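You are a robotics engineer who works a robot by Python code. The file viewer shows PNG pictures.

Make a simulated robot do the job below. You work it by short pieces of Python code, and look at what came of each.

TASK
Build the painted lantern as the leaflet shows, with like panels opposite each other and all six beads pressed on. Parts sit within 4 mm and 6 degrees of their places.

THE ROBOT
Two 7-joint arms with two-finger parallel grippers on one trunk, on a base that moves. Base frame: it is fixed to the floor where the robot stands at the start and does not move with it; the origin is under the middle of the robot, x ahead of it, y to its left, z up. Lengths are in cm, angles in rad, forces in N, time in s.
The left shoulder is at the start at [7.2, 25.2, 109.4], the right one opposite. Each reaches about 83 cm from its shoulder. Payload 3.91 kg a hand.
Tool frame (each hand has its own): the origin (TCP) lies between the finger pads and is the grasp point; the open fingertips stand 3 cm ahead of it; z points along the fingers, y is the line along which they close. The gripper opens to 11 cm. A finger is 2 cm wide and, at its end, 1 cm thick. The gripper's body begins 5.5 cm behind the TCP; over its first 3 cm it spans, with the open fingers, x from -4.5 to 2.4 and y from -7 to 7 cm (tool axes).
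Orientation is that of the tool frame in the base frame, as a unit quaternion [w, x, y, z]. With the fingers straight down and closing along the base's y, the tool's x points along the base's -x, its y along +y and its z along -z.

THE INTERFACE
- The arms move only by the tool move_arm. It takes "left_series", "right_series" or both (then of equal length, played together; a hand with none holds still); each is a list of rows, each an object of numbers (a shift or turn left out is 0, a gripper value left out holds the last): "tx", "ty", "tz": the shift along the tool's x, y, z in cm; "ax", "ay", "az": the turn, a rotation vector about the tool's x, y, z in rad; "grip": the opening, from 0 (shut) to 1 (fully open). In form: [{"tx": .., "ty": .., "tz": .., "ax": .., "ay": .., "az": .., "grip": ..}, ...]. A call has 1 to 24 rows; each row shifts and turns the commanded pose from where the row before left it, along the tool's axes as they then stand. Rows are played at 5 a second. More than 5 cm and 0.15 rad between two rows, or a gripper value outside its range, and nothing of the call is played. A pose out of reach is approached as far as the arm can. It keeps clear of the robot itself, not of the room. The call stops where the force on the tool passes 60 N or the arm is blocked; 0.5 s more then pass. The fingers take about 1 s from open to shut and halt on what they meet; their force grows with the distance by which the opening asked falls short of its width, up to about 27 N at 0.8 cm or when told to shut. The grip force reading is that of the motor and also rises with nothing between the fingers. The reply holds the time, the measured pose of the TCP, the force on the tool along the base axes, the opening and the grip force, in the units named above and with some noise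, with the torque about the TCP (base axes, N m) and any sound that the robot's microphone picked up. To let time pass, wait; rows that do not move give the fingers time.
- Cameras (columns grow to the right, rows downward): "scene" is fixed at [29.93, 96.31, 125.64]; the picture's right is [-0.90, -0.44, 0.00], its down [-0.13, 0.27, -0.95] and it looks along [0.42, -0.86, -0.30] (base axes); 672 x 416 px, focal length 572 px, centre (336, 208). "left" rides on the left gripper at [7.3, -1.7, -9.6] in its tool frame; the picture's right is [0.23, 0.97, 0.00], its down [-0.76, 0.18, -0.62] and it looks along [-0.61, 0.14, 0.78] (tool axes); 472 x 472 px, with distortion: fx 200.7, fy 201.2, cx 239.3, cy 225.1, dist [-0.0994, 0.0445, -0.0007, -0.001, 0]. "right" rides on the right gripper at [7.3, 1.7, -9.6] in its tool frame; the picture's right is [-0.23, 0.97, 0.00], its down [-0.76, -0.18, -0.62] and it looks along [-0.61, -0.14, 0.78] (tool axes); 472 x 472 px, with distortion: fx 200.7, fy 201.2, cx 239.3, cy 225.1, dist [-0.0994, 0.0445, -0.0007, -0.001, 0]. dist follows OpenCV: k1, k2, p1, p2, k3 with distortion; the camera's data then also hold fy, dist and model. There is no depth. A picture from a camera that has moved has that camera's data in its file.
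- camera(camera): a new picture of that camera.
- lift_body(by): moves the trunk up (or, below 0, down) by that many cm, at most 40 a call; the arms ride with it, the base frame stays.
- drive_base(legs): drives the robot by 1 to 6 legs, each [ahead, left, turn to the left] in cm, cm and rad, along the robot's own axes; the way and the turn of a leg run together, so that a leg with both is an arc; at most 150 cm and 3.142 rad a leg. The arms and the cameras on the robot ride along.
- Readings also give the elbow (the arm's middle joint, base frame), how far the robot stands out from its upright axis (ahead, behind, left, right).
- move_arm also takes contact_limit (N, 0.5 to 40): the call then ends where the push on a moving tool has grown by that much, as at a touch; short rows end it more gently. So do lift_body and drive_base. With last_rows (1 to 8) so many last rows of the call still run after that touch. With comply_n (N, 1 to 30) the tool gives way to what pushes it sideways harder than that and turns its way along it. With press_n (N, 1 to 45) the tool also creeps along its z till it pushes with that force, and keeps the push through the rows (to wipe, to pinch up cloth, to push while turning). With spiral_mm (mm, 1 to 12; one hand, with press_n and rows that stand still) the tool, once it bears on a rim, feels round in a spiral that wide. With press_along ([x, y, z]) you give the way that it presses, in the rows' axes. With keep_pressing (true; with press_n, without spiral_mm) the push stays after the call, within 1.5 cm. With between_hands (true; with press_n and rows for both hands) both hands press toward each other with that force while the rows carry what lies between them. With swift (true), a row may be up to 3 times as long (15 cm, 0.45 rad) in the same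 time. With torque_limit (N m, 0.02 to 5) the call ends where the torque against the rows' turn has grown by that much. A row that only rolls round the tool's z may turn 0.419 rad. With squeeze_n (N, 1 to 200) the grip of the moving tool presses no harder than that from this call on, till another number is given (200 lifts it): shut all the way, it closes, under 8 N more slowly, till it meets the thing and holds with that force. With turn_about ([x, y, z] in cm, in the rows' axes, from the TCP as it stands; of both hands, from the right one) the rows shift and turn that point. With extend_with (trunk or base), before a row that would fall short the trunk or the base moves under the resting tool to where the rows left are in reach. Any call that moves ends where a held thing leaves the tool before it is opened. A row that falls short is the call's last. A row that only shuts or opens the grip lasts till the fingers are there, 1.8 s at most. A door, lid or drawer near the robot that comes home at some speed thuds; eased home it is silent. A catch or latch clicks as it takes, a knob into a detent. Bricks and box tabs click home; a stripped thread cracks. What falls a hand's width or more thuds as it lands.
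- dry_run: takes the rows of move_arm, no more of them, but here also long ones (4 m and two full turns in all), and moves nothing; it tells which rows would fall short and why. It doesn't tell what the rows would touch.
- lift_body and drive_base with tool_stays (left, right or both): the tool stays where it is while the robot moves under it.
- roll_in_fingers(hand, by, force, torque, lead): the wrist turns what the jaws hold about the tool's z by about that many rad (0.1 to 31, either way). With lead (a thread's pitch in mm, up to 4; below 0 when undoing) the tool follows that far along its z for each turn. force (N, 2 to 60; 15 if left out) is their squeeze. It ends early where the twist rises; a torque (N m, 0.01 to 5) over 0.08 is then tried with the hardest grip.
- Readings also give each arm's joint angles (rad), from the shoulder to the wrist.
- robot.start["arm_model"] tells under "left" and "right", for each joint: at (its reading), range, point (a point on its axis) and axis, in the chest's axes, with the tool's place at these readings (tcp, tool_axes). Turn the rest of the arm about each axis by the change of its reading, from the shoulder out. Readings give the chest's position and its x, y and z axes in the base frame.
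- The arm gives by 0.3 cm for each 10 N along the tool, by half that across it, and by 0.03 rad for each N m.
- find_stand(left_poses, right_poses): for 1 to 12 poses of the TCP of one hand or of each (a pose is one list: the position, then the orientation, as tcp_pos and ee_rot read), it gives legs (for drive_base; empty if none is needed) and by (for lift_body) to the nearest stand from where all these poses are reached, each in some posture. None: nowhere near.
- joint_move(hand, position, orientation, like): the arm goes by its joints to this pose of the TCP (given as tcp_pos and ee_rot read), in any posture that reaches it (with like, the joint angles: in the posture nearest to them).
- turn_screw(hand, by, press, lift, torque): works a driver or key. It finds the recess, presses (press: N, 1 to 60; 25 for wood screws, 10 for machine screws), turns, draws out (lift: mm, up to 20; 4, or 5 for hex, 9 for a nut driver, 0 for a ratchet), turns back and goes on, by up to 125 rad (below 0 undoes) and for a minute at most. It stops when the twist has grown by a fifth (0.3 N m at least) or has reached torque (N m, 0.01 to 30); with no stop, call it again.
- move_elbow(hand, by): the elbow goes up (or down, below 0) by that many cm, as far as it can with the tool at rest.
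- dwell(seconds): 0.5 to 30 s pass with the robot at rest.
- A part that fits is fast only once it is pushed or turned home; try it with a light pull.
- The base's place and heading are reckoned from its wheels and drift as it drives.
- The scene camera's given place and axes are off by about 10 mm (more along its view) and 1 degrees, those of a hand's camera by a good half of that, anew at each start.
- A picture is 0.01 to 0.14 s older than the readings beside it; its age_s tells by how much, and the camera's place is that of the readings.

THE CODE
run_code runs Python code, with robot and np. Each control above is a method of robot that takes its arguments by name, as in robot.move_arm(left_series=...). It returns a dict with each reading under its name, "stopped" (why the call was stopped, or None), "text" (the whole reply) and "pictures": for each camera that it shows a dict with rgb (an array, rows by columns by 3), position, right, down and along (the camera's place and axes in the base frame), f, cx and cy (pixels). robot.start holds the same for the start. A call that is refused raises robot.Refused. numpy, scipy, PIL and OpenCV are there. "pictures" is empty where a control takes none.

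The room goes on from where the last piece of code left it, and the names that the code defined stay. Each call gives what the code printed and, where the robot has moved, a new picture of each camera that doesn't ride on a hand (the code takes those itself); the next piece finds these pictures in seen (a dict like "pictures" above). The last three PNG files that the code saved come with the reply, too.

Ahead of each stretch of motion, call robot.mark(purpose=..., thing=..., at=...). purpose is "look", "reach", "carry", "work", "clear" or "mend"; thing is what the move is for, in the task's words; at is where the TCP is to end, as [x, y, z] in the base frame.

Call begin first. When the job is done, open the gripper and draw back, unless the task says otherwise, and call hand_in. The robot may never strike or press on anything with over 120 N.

Request:
begin()

```text
The code runs in /workdir/runs/start0.
t: 0.0
left_tcp_pos: [40.2, 16.21, 115.44]
left_ee_rot: [-0.001, 0.0, 1.0, 0.001]
left_wrist_force: [-0.7, 0.1, -0.3]
left_ft_torque: [-0.01, -0.01, 0.01]
left_gripper_width: 11.0
left_grip_force: 0.0
left_joint angles: [2.466, 0.648, -1.218, 1.897, 2.073, -1.988, 1.415]
left_elbow: [33.04, 42.68, 120.7]
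right_tcp_pos: [31.52, -18.58, 118.48]
right_ee_rot: [0.0, 0.0, 1.0, 0.0]
right_wrist_force: [0.8, 0.5, -0.1]
right_ft_torque: [-0.04, 0.03, 0.02]
right_gripper_width: 11.01
right_grip_force: 0.1
right_joint angles: [2.566, 0.738, -1.105, 2.079, -0.819, 2.011, -1.538]
right_elbow: [30.22, -45.82, 122.48]
trunk travel left (down, up): [-35.8, 15.6]
robot x, y, heading: [0.21, -0.01, -0.004]
stands out: [44.7, 30.4, 50.2, 53.1]
chest position: [5.41, 0.04, 110.48]
chest axes: [[0.8645, 0.0, -0.5027], [0.0, 1.0, 0.0], [0.5027, 0.0, 0.8645]]
at 0 s; pictures: scene
```

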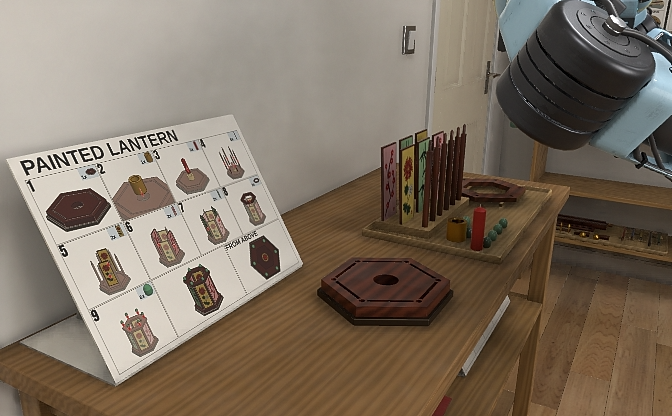

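```python
from PIL import Image
import cv2
print(robot.start.keys())
def cam(c):
    r=robot.camera(camera=c)
    return r['pictures'][c]
S=cam('scene');L=cam('left');R=cam('right')
for k,p in (('S',S),('L',L),('R',R)):
    print({a:b for a,b in p.items() if a!='rgb'})
Image.fromarray(S['rgb']).crop((0,100,320,400)).resize((1280,1200),Image.LANCZOS).save('a.png')
Image.fromarray(np.hstack([L['rgb'],R['rgb']])).resize((1888,944),Image.LANCZOS).save('b.png')
Image.fromarray(S['rgb']).crop((300,100,580,340)).resize((1400,1200),Image.LANCZOS).save('c.png')
print(robot.start['arm_model'])
```

```text
dict_keys(['stopped', 'text', 't', 'left_tcp_pos', 'left_ee_rot', 'left_wrist_force', 'left_ft_torque', 'left_gripper_width', 'left_grip_force', 'left_joint angles', 'left_elbow', 'right_tcp_pos', 'right_ee_rot', 'right_wrist_force', 'right_ft_torque', 'right_gripper_width', 'right_grip_force', 'right_joint angles', 'right_elbow', 'trunk travel left (down, up)', 'robot x, y, heading', 'stands out', 'chest position', 'chest axes', 'pictures', 'arm_model'])
{'position': array([ 29.93,  96.31, 125.64]), 'right': array([-0.8994, -0.437 ,  0.    ]), 'down': array([-0.1302,  0.2681, -0.9546]), 'along': array([ 0.4172, -0.8586, -0.298 ]), 'f': 571.5, 'cx': 336.0, 'cy': 208.0, 'age_s': 0.114}
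{'position': array([ 32.74,  14.68, 124.97]), 'right': array([-0.2276,  0.9737, -0.0014]), 'down': array([0.7609, 0.1787, 0.6237]), 'along': array([ 0.6076,  0.1409, -0.7817]), 'f': 200.7, 'cx': 239.3, 'cy': 225.1, 'fy': 201.2, 'dist': array([-0.0994,  0.0445, -0.0007, -0.001 ,  0.    ]), 'model': 'radial', 'age_s': 0.098}
{'position': array([ 24.13, -16.95, 128.12]), 'right': array([ 2.276e-01,  9.737e-01, -3.000e-04]), 'down': array([ 0.7618, -0.1778,  0.6229]), 'along': array([ 0.6065, -0.1421, -0.7823]), 'f': 200.7, 'cx': 239.3, 'cy': 225.1, 'fy': 201.2, 'dist': array([-0.0994,  0.0445, -0.0007, -0.001 ,  0.    ]), 'model': 'radial', 'age_s': 0.091}
{'left': {'at': [2.46615, 0.64664, -1.21824, 1.89717, 2.07415, -1.98793, 1.41529], 'range': [[-1.15192, 2.96706], [-0.40143, 2.56563], [-2.56563, 2.56563], [0.03491, 2.51327], [-2.86234, 2.86234], [-2.00713, 2.00713], [-3.00197, 3.00197]], 'point': [[2.0, 18.2, 0.0], [2.0, 25.2, 0.0], [6.98, 31.22, 6.22], [18.86, 43.0, 22.7], [19.57, 35.12, 29.26], [17.89, 16.27, 38.09], [20.66, 16.26, 33.34]], 'axis': [[0.0, -1.0, 0.0], [-0.7804, 0.0, 0.6252], [-0.499, -0.6025, -0.6229], [0.8625, -0.2756, -0.4244], [0.0803, 0.9026, -0.4229], [-0.8537, -0.1567, -0.4966], [-0.503, 0.0008, 0.8643]], 'slides': [False, False, False, False, False, False, False], 'tcp': [27.45, 16.25, 21.67], 'tool_axes': [[-0.8643, -0.0018, -0.503], [-0.0011, 1.0, -0.0016], [0.503, -0.0008, -0.8643]]}, 'right': {'at': [2.56528, 0.73793, -1.10427, 2.07869, -0.81856, 2.00992, -1.53798], 'range': [[-1.15192, 2.96706], [-0.40143, 2.56563], [-2.56563, 2.56563], [0.03491, 2.51327], [-2.86234, 2.86234], [-2.00713, 2.00713], [-3.00197, 3.00197]], 'point': [[2.0, -18.2, 0.0], [2.0, -25.2, 0.0], [6.03, -31.92, 6.19], [15.27, -45.61, 22.89], [13.9, -37.51, 29.08], [8.9,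 -18.62, 36.44], [11.66, -18.62, 31.69]], 'axis': [[0.0, -1.0, 0.0], [0.8384, 0.0, -0.545], [0.4032, -0.6728, 0.6203], [-0.9138, -0.3328, 0.2331], [-0.2395, 0.9046, 0.3526], [-0.864, -0.0328, -0.5025], [0.5028, 0.0, -0.8644]], 'slides': [False, False, False, False, False, False, False], 'tcp': [18.45, -18.62, 20.02], 'tool_axes': [[-0.8644, 0.0, -0.5028], [0.0, 1.0, 0.0], [0.5028, 0.0, -0.8644]]}}
at 0 s; pictures: a.png, b.png, c.png
```

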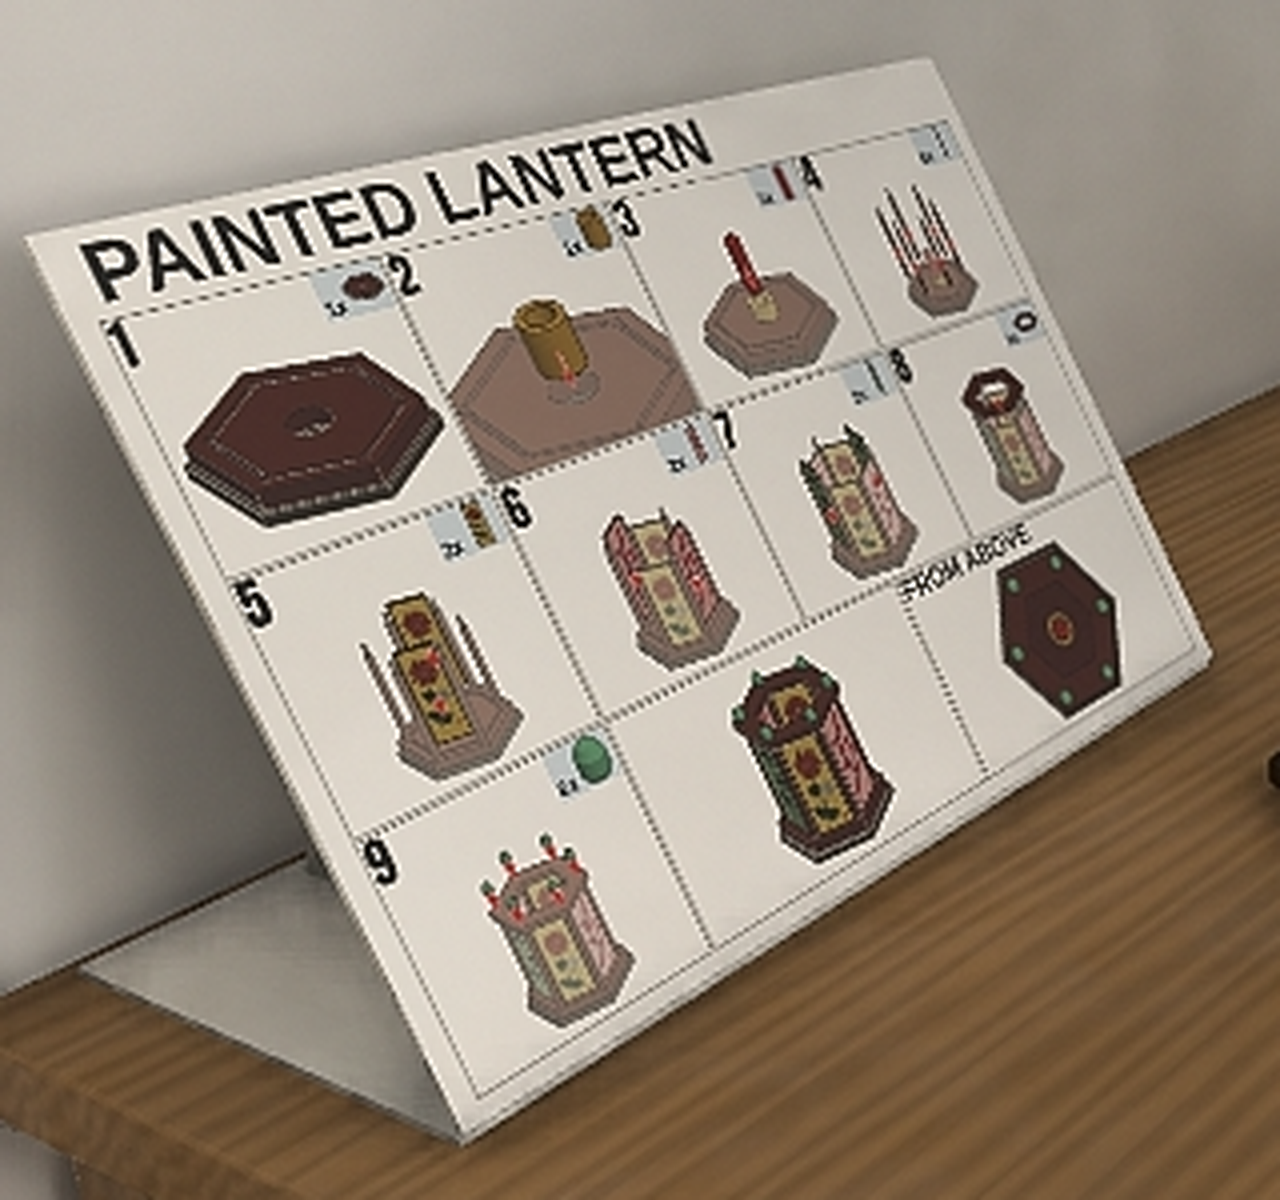

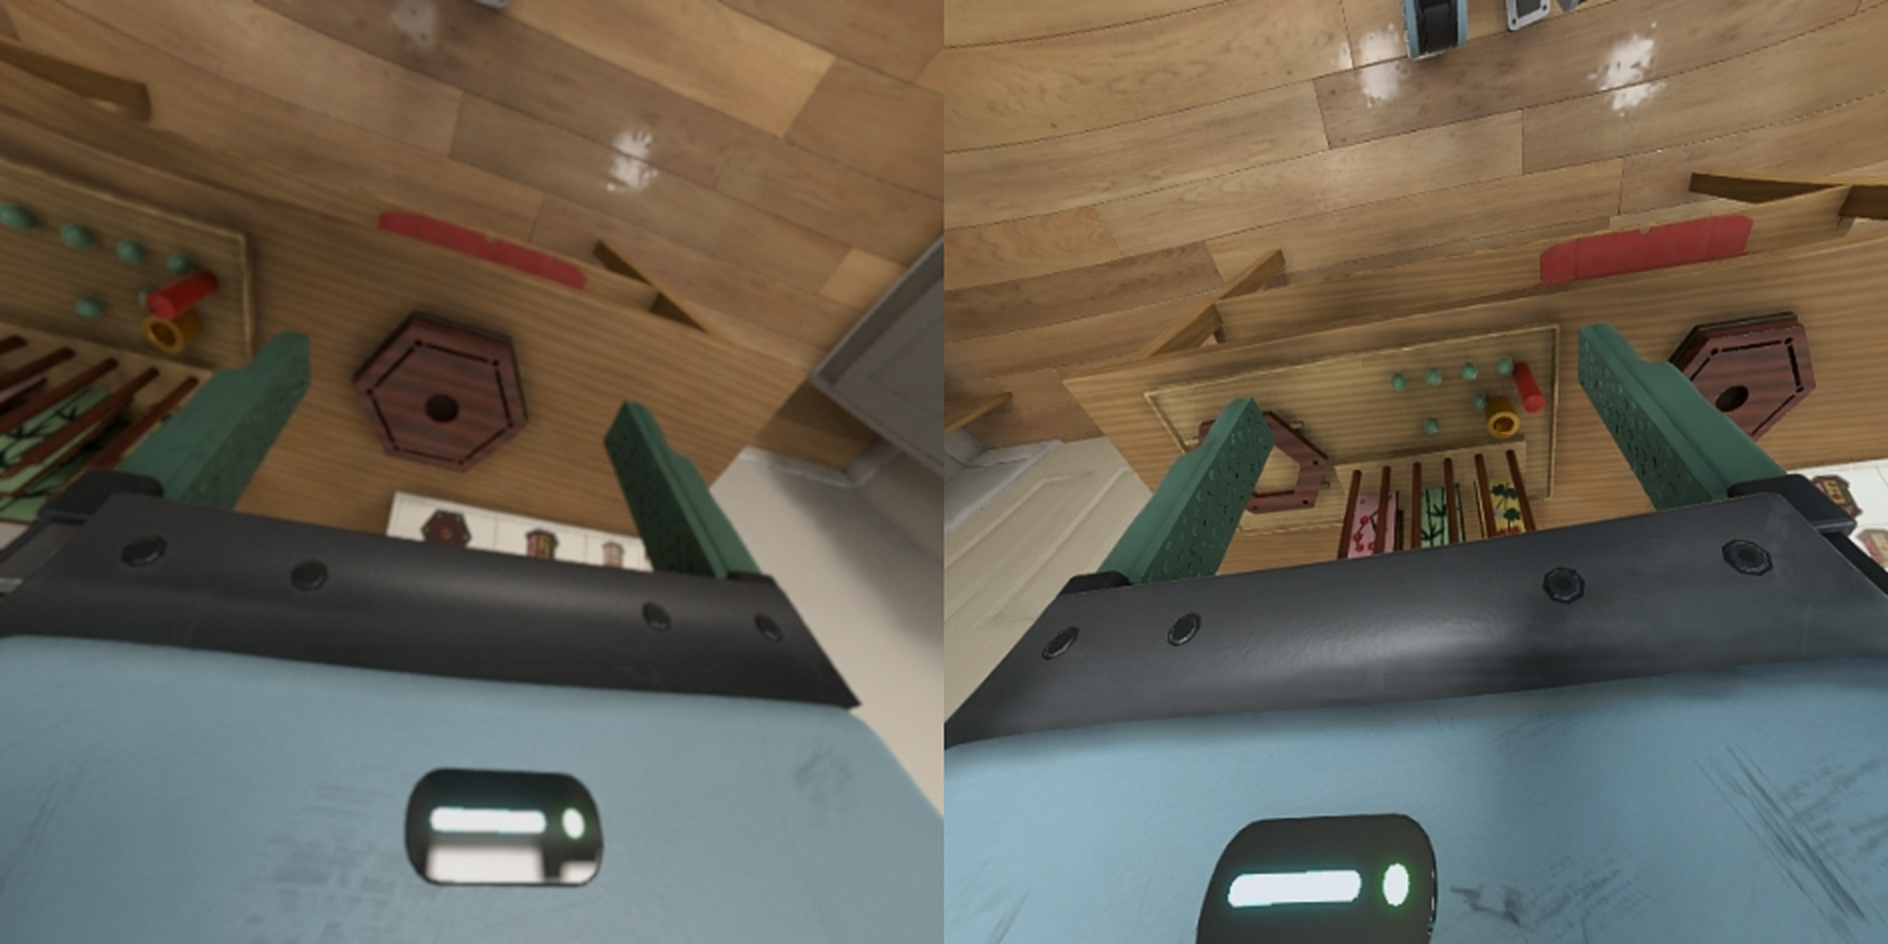

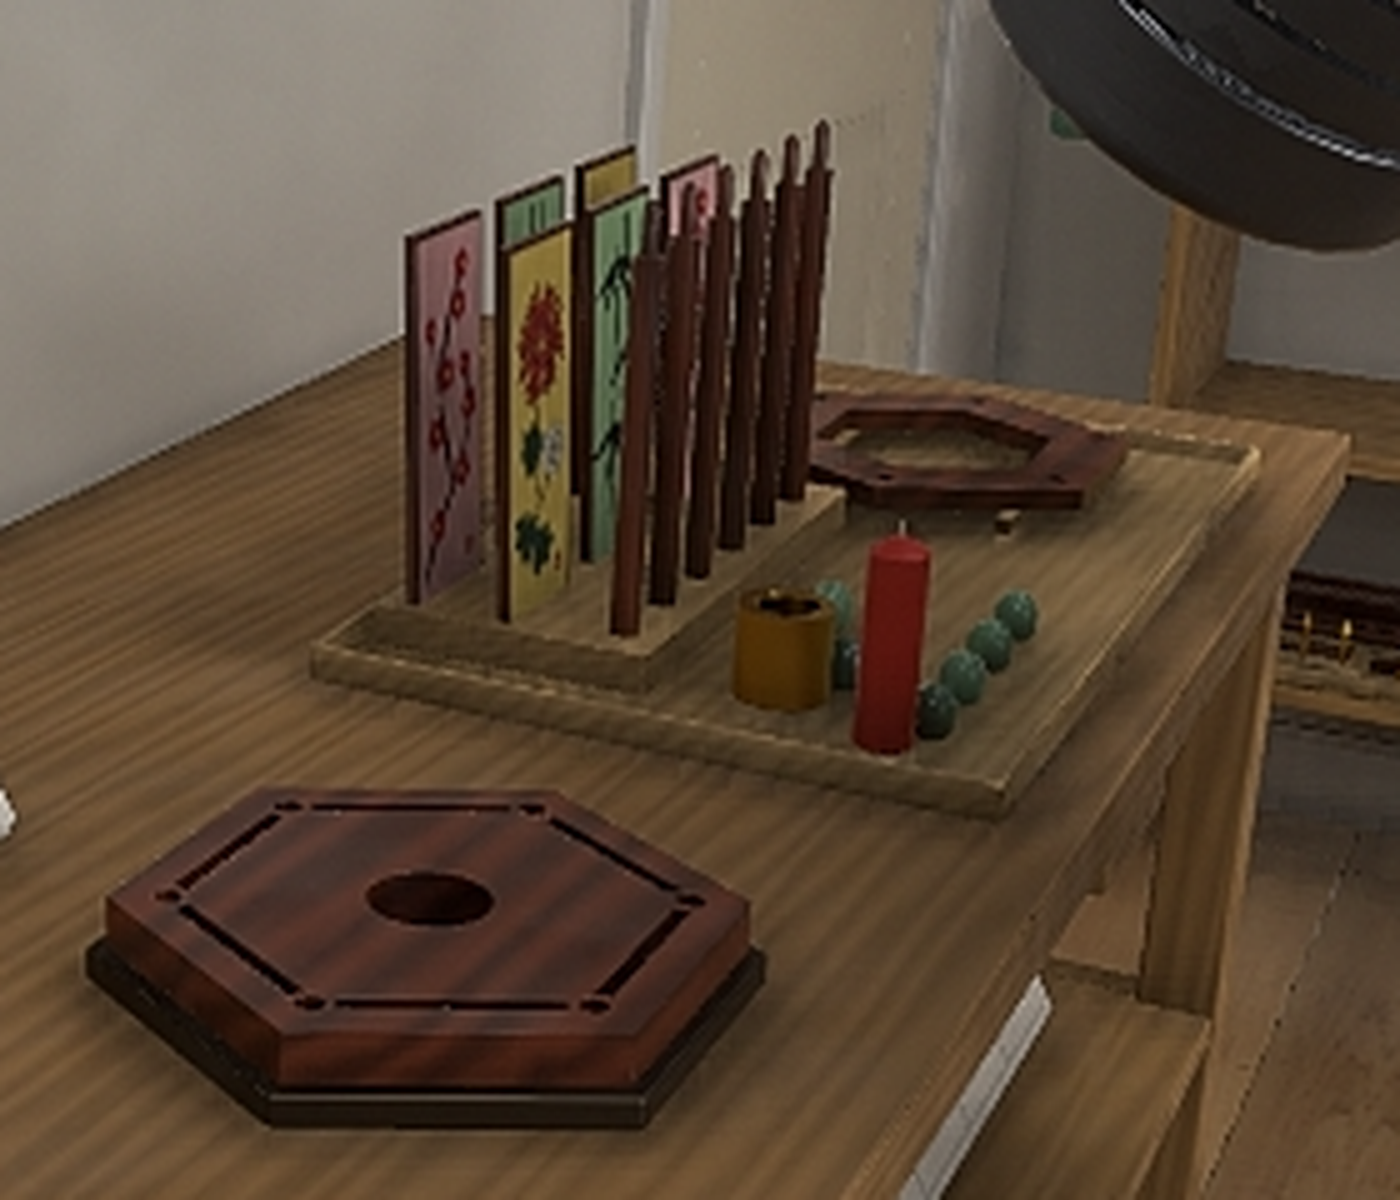

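```python
def avg(c,n=8):
    ps=[cam(c) for _ in range(n)]
    p=dict(ps[-1]); p['rgb']=np.clip(np.mean([q['rgb'].astype(float) for q in ps],0)+.5,0,255).astype(np.uint8)
    for k in ('position','right','down','along'): p[k]=np.mean([q[k] for q in ps],0)
    return p
S0=avg('scene',12);L0=avg('left');R0=avg('right')
src=np.float32([[25/4,100+238/4],[932/4,100+57/4],[1210/4,100+655/4],[465/4,100+1137/4]])
dst=np.float32([[0,0],[1800,0],[1800,1300],[0,1300]])
H=cv2.getPerspectiveTransform(src,dst)
Image.fromarray(cv2.warpPerspective(S0['rgb'],H,(1800,1300),flags=cv2.INTER_LANCZOS4)).save('a.png')
def crop(p,box,sc,name,gain=1.0):
    im=p['rgb'] if isinstance(p,dict) else p
    im=(255*(im/255.)**(1/gain)).astype(np.uint8)
    Image.fromarray(im).crop(box).resize((int((box[2]-box[0])*sc),int((box[3]-box[1])*sc)),Image.BICUBIC).save(name)
crop(L0,(0,60,300,300),5,'b.png',1.3)
crop(R0,(80,130,460,310),4,'c.png',1.3)
print(robot.camera(camera='left')['text'])
```

```text
taken
at 0 s; pictures: a.png, b.png, c.png
```

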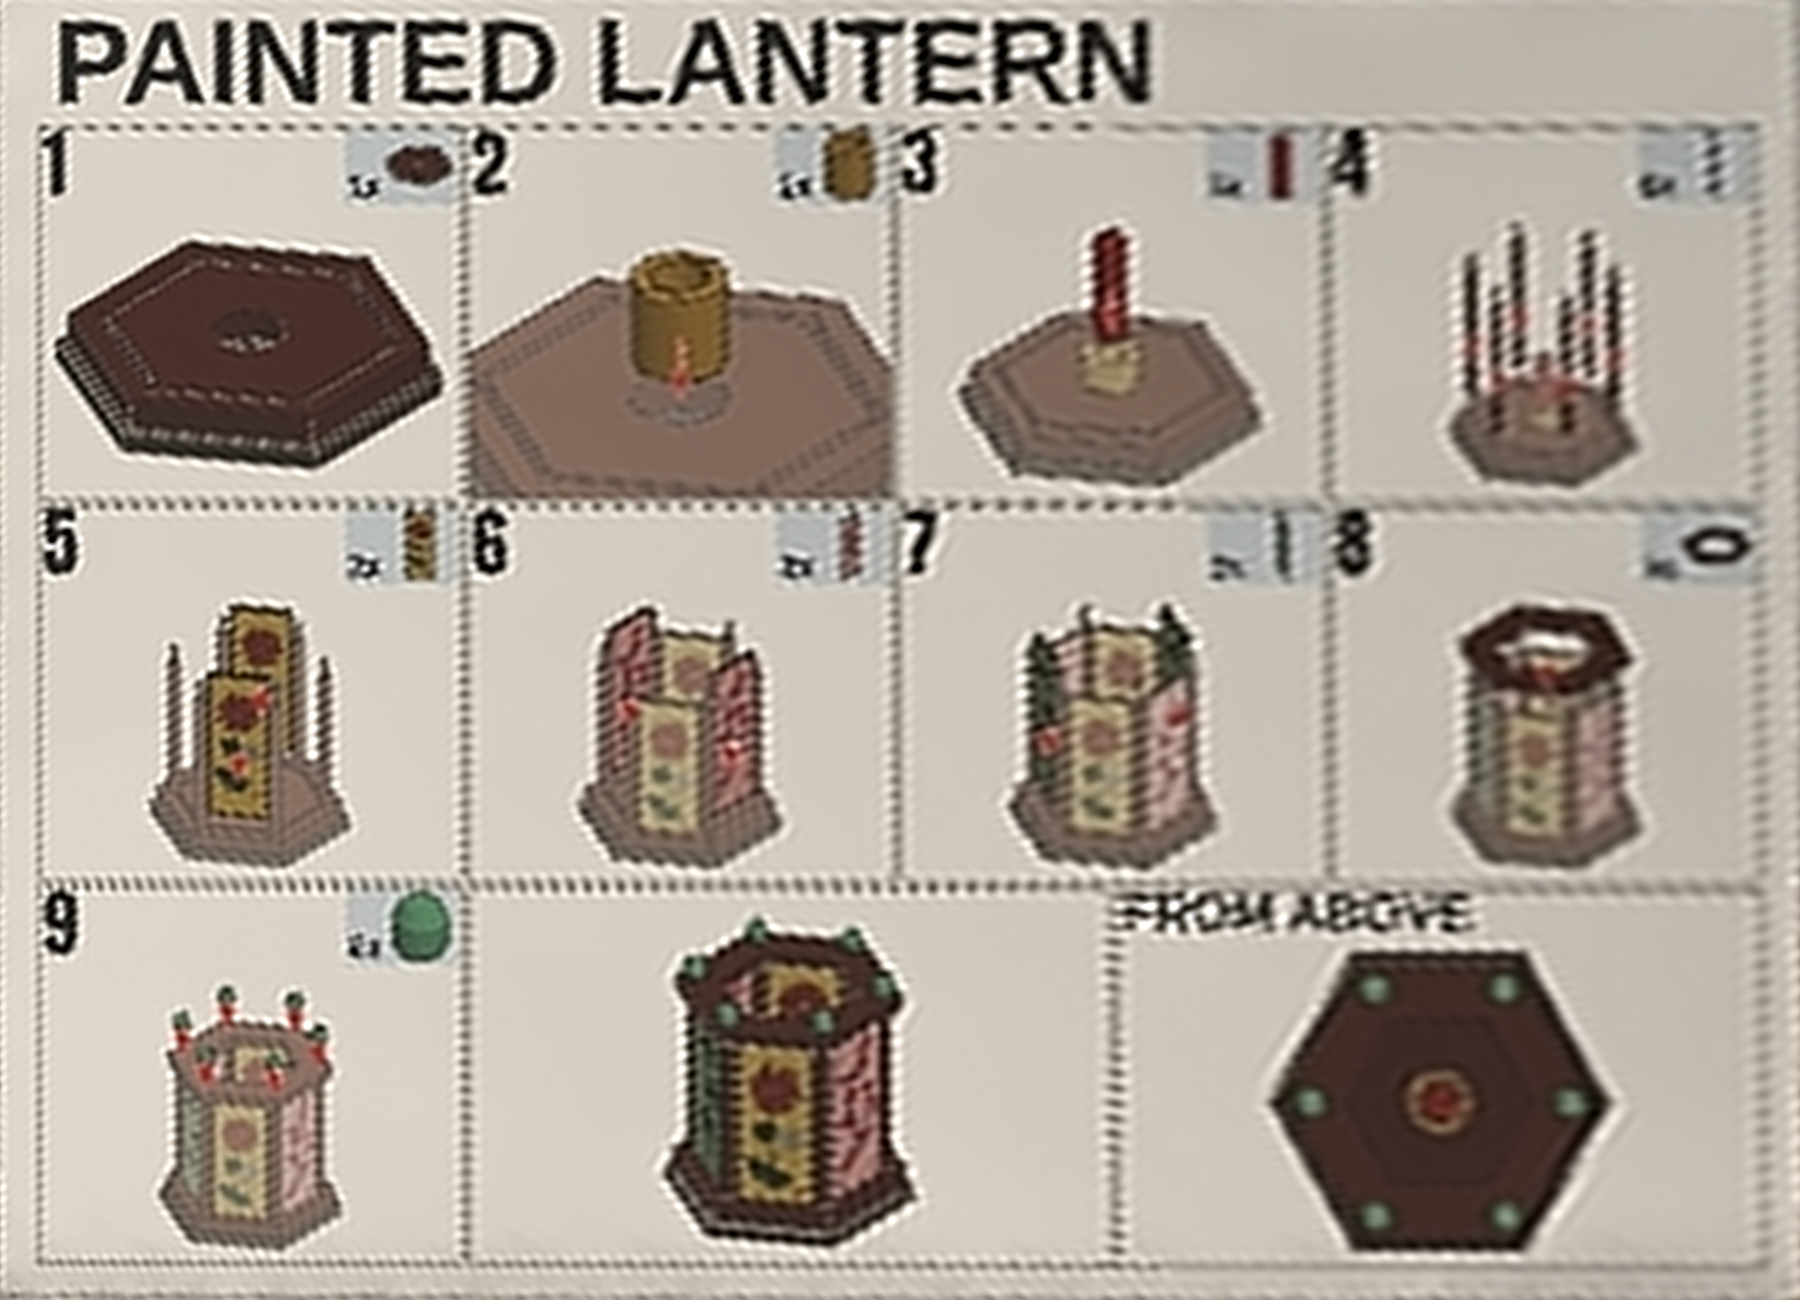

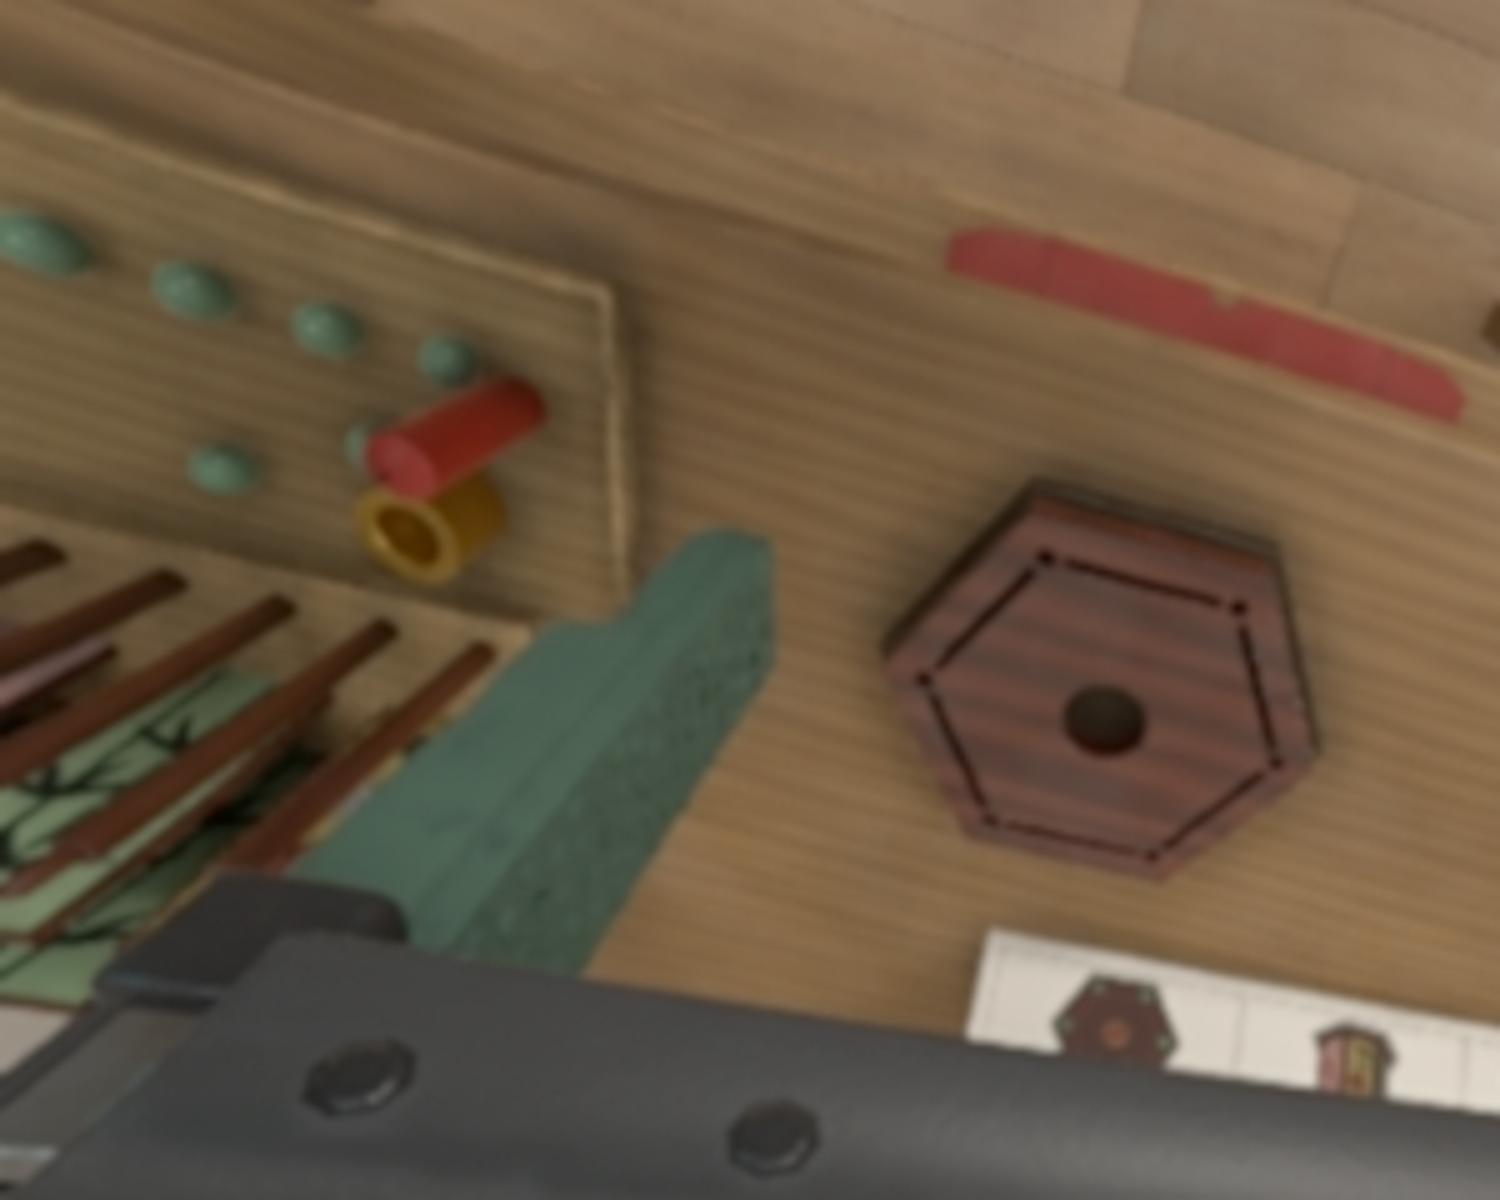

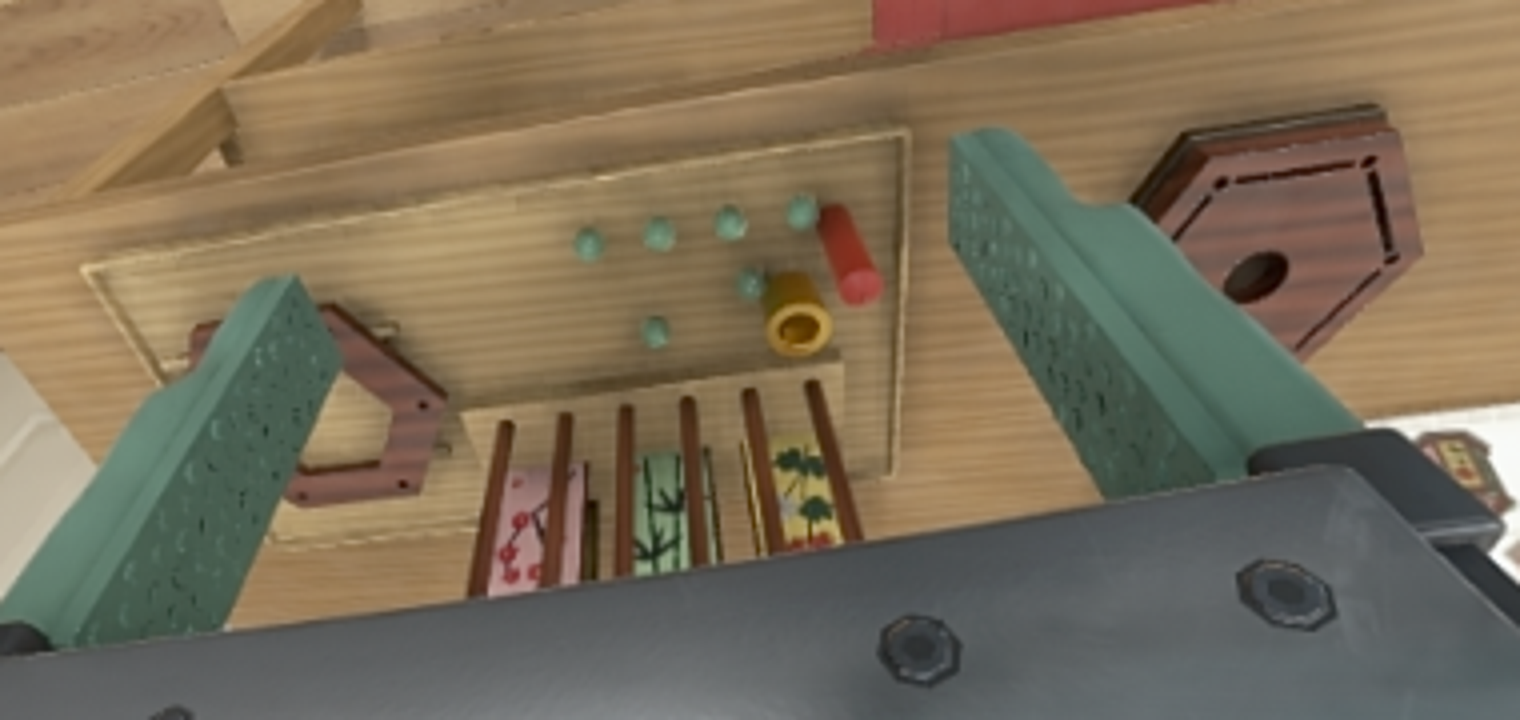

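```python
from scipy.spatial.transform import Rotation as Rot
from scipy.optimize import least_squares
np.set_printoptions(precision=3,suppress=True,linewidth=160)
def KD(p):
    K=np.array([[p['f'],0,p['cx']],[0,p.get('fy',p['f']),p['cy']],[0,0,1.]])
    return K,np.array(p.get('dist',np.zeros(5)),float)
def camR(p):
    M=np.array([p['right'],p['down'],p['along']]).T
    u,s,v=np.linalg.svd(M);return u@v
CAL={'scene':np.zeros(6),'left':np.zeros(6),'right':np.zeros(6)}
def pose(p,cal=None):
    c=CAL[p['name']] if cal is None else cal
    R=camR(p)
    return p['position']+R@c[:3], R@Rot.from_rotvec(c[3:6]).as_matrix()
def proj(p,X,cal=None):
    C,R=pose(p,cal);X=np.atleast_2d(np.array(X,float))
    q=(X-C)@R;x=q[:,0]/q[:,2];y=q[:,1]/q[:,2]
    K,d=KD(p);r2=x*x+y*y;k=1+d[0]*r2+d[1]*r2*r2
    xd=x*k+2*d[2]*x*y+d[3]*(r2+2*x*x);yd=y*k+d[2]*(r2+2*y*y)+2*d[3]*x*y
    return np.c_[K[0,0]*xd+K[0,2],K[1,1]*yd+K[1,2]]
def ray(p,uv,cal=None):
    K,d=KD(p);C,R=pose(p,cal)
    n=cv2.undistortPointsIter(np.array([[uv]],float),K,d,None,None,(3,100,1e-10))[0,0]
    v=R@np.r_[n,1];return C,v/np.linalg.norm(v)
def onz(p,uv,z):
    C,v=ray(p,uv);return C+v*(z-C[2])/v[2]
def tri(obs):
    A=np.zeros((3,3));b=np.zeros(3)
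    for p,uv in obs:
        C,v=ray(p,uv);M=np.eye(3)-np.outer(v,v);A+=M;b+=M@C
    X=np.linalg.solve(A,b)
    return X,[np.round(proj(p,X)[0]-uv,1) for p,uv in obs]
S0['name']='scene';L0['name']='left';R0['name']='right'
def U(box,sc): return lambda x,y:np.array([box[0]+x/sc-.5,box[1]+y/sc-.5])
s=U((300,100),5);l=U((0,60),5);r=U((80,130),4)
OBS={'ha':[(S0,s(288,805)),(L0,l(990,821))],'hb':[(S0,s(532,809)),(L0,l(924,679))],
'hc':[(S0,s(689,900)),(L0,l(1046,557)),(R0,r(1221,182))],'hd':[(S0,s(597,1004)),(L0,l(1239,607)),(R0,r(1369,161))],
'he':[(S0,s(311,1002)),(L0,l(1277,763)),(R0,r(1391,259))],'hf':[(S0,s(167,895)),(L0,l(1152,856))],
'ctr':[(S0,s(430,898)),(L0,l(1104,720)),(R0,r(1256,277))],
'b1':[(S0,s(934,710)),(L0,l(447,360)),(R0,r(802,213))],'b2':[(S0,s(963,676)),(L0,l(327,329)),(R0,r(730,223))],
'b3':[(S0,s(989,645)),(L0,l(193,291)),(R0,r(659,234))],'b4':[(S0,s(1016,615)),(L0,l(40,243)),(R0,r(589,245))],
'b6':[(S0,s(833,603)),(L0,l(223,469)),(R0,r(655,331))],
'cup':[(S0,s(786,602)),(L0,l(408,533)),(R0,r(799,329))],'candle':[(S0,s(900,545)),(L0,l(402,466)),(R0,r(859,286))],
'p1':[(S0,s(625,632)),(L0,l(482,652)),(R0,r(812,384))],'p2':[(S0,s(661,601)),(L0,l(383,628)),(R0,r(749,393))],'p3':[(S0,s(697,575)),(L0,l(280,604)),(R0,r(688,401))],
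'p4':[(S0,s(731,547)),(L0,l(170,579)),(R0,r(626,409))],'p5':[(S0,s(762,522)),(L0,l(46,550)),(R0,r(566,417))],'p6':[(S0,s(791,498)),(R0,r(506,425))],
'tc':[(S0,s(1003,790)),(L0,l(606,292)),(R0,r(906,130))],'tc2':[(S0,s(1256,449)),(R0,r(84,269))],
'rc':[(S0,s(646,657)),(L0,l(531,626)),(R0,r(841,363))],'rc2':[(S0,s(844,491)),(R0,r(461,413))]}
for k,o in OBS.items(): print(k,*tri(o))
```

```text
ha [66.098 11.547 86.468] [array([4.8, 4.7]), array([-0.6,  4.6])]
hb [58.465  7.822 86.503] [array([4.8, 3.7]), array([-0.6,  4.6])]
hc [51.161 12.245 86.   ] [array([7.3, 5.7]), array([-0.8,  2.4]), array([0.9, 4. ])]
hd [51.593 20.636 85.984] [array([7.6, 5.9]), array([-0.7,  2.5]), array([0.6, 3.7])]
he [59.243 24.517 85.877] [array([7.7, 7.4]), array([-0.6,  2.7]), array([0.9, 3.5])]
hf [66.66  19.915 86.307] [array([5.3, 5.3]), array([-0.6,  4.7])]
ctr [58.683 16.044 85.939] [array([7.3, 6.8]), array([-0.5,  2.7]), array([0.8, 3.6])]
b1 [ 48.47  -12.211  84.772] [array([5.1, 4.4]), array([-2. ,  1.5]), array([1.5, 3.7])]
b2 [ 48.227 -16.537  84.793] [array([4.8, 4.4]), array([-2.6,  1. ]), array([1.6, 3.9])]
b3 [ 48.006 -20.891  84.789] [array([4.7, 4.3]), array([-3. ,  0.8]), array([1.6, 3.9])]
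b4 [ 47.717 -25.211  84.831] [array([4.5, 4.2]), array([-4.2,  0.5]), array([1.7, 3.7])]
b6 [ 55.063 -22.636  84.848] [array([4.5, 5.2]), array([-3.4,  0.9]), array([1.8, 3.9])]
cup [ 54.882 -13.518  87.673] [array([5.2, 5.6]), array([-2.3,  2.1]), array([1.6, 3.8])]
candle [ 49.904 -10.242  91.688] [array([5.2, 6. ]), array([-3.5,  1.8]), array([2.2, 4.5])]
p1 [ 61.439 -12.994  85.506] [array([4.8, 5.7]), array([-1.6,  1.6]), array([1.3, 3.8])]
p2 [ 61.189 -17.379  85.542] [array([4.9, 5.7]), array([-1.8,  1.8]), array([1.3, 3.8])]
p3 [ 60.891 -21.677  85.553] [array([4.5, 5.3]), array([-1.9,  1.6]), array([1.3, 3.7])]
p4 [ 60.604 -26.034  85.617] [array([4.3, 5.3]), array([-2.8,  1.3]), array([1.4, 3.7])]
p5 [ 60.331 -30.364  85.655] [array([4.2, 5.2]), array([-3.3,  1.3]), array([1.4, 3.7])]
p6 [ 60.167 -34.968  85.908] [array([4. , 3.9]), array([0.8, 4.6])]
tc [44.622 -5.779 84.559] [array([5.2, 4.1]), array([-1.9,  1.2]), array([1.4, 3.7])]
tc2 [ 41.393 -57.113  85.568] [array([3.7, 1.9]), array([1.5, 4. ])]
rc [ 59.881 -10.769  85.348] [array([4.8, 5.9]), array([-2.4,  2.4]), array([1.6, 3. ])]
rc2 [ 58.305 -37.72   85.853] [array([3.8, 3.5]), array([0.8, 4.3])]
at 0 s; pictures: none, as the robot has not moved
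```

```python
crop(R0,(150,0,400,100),6,'a.png',1.3)
crop(L0,(200,0,472,300),4,'b.png',1.3)
crop(S0,(400,150,672,416),4,'c.png',1.3)
for z in (0,8,15,25): print('wheel',z,onz(R0,(246,29),z),onz(R0,(291,14),z),onz(L0,(245,4),z))
print('edge',[onz(R0,r(*q),83) for q in ((0,220),(600,108),(1200,5))],[onz(L0,q,83) for q in ((404,185),(350,160))])
print('scene edge',[onz(S0,q,83) for q in ((570,187),(432,414),(0,349))])
print('cab',[onz(L0,q,0) for q in ((405,188),(470,122),(470,237))],[onz(L0,q,80) for q in ((470,122),(470,237))])
def atxy(p,uv,xy):
    C,v=ray(p,uv);t=np.dot(np.array(xy)-C[:2],v[:2])/np.dot(v[:2],v[:2]);return C+t*v
print('post1',atxy(S0,s(625,632),(61.4,-13)),atxy(S0,s(649,258),(61.4,-13)),atxy(S0,s(653,200),(61.4,-13)))
for q in ((414,603),(505,621)):
    b=onz(S0,s(*q),86.7);print(b)
print(atxy(S0,s(412,238),onz(S0,s(414,603),86.7)[:2]),atxy(S0,s(507,251),onz(S0,s(505,621),86.7)[:2]))
def Rdown(yaw): return Rot.from_euler('z',yaw,degrees=True).as_matrix()@np.diag([-1.,1,-1])
def quat(R): q=Rot.from_matrix(R).as_quat();return [float(q[3]),float(q[0]),float(q[1]),float(q[2])]
def Rq(q): return Rot.from_quat([q[1],q[2],q[3],q[0]]).as_matrix()
P=[[55,-13.5,88,0],[48,-25,87,0],[58.7,16,90,0],[66.5,20,108,0],[59,24.5,108,0],[72,-33,103,90],[72,-33,110,90],[66,16,124,90],[66,16,103,90],[56,-48,88,0],[51,16,124,90],[62,22,124,60]]
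print(robot.find_stand(right_poses=[p[:3]+quat(Rdown(p[3])) for p in P]))
```

```text
wheel 0 [  8.876 -10.066   0.   ] [ 8.935 10.993  0.   ] [ 9.423 11.729  0.   ]
wheel 8 [  9.828 -10.496   8.   ] [9.884 9.248 8.   ] [10.916 11.918  8.   ]
wheel 15 [ 10.662 -10.872  15.   ] [10.714  7.721 15.   ] [12.222 12.083 15.   ]
wheel 25 [ 11.852 -11.41   25.   ] [11.9   5.54 25.  ] [14.087 12.319 25.   ]
edge [array([ 36.75 , -62.264,  83.   ]), array([ 39.191, -22.776,  83.   ]), array([40.608, 10.52 , 83.   ])] [array([44.257, 58.203, 83.   ]), array([42.145, 41.705, 83.   ])]
scene edge [array([ 38.635, -73.533,  83.   ]), array([44.483, 40.835, 83.   ]), array([102.97,  53.51,  83.  ])]
cab [array([ 68.89 , 146.788,   0.   ]), array([ 24.779, 150.687,   0.   ]), array([ 96.513, 238.955,   0.   ])] [array([29.875, 63.622, 80.   ]), array([55.689, 95.385, 80.   ])]
post1 [ 62.446 -12.688  86.699] [ 62.23  -12.754 102.498] [ 62.187 -12.767 104.836]
[ 71.724 -12.389  86.7  ]
[ 67.411 -11.842  86.7  ]
[ 72.156 -12.221 102.54 ] [ 67.832 -11.694 102.478]
{'stopped': None, 'text': 'legs: [[22.5, 15.0, 0.0], [0.0, 0.0, 0.262]]\nby: 10.0', 'legs': [[22.5, 15.0, 0.0], [0.0, 0.0, 0.262]], 'by': 10.0, 'pictures': {}}
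at 0 s; pictures: scene, a.png, b.png, c.png
```

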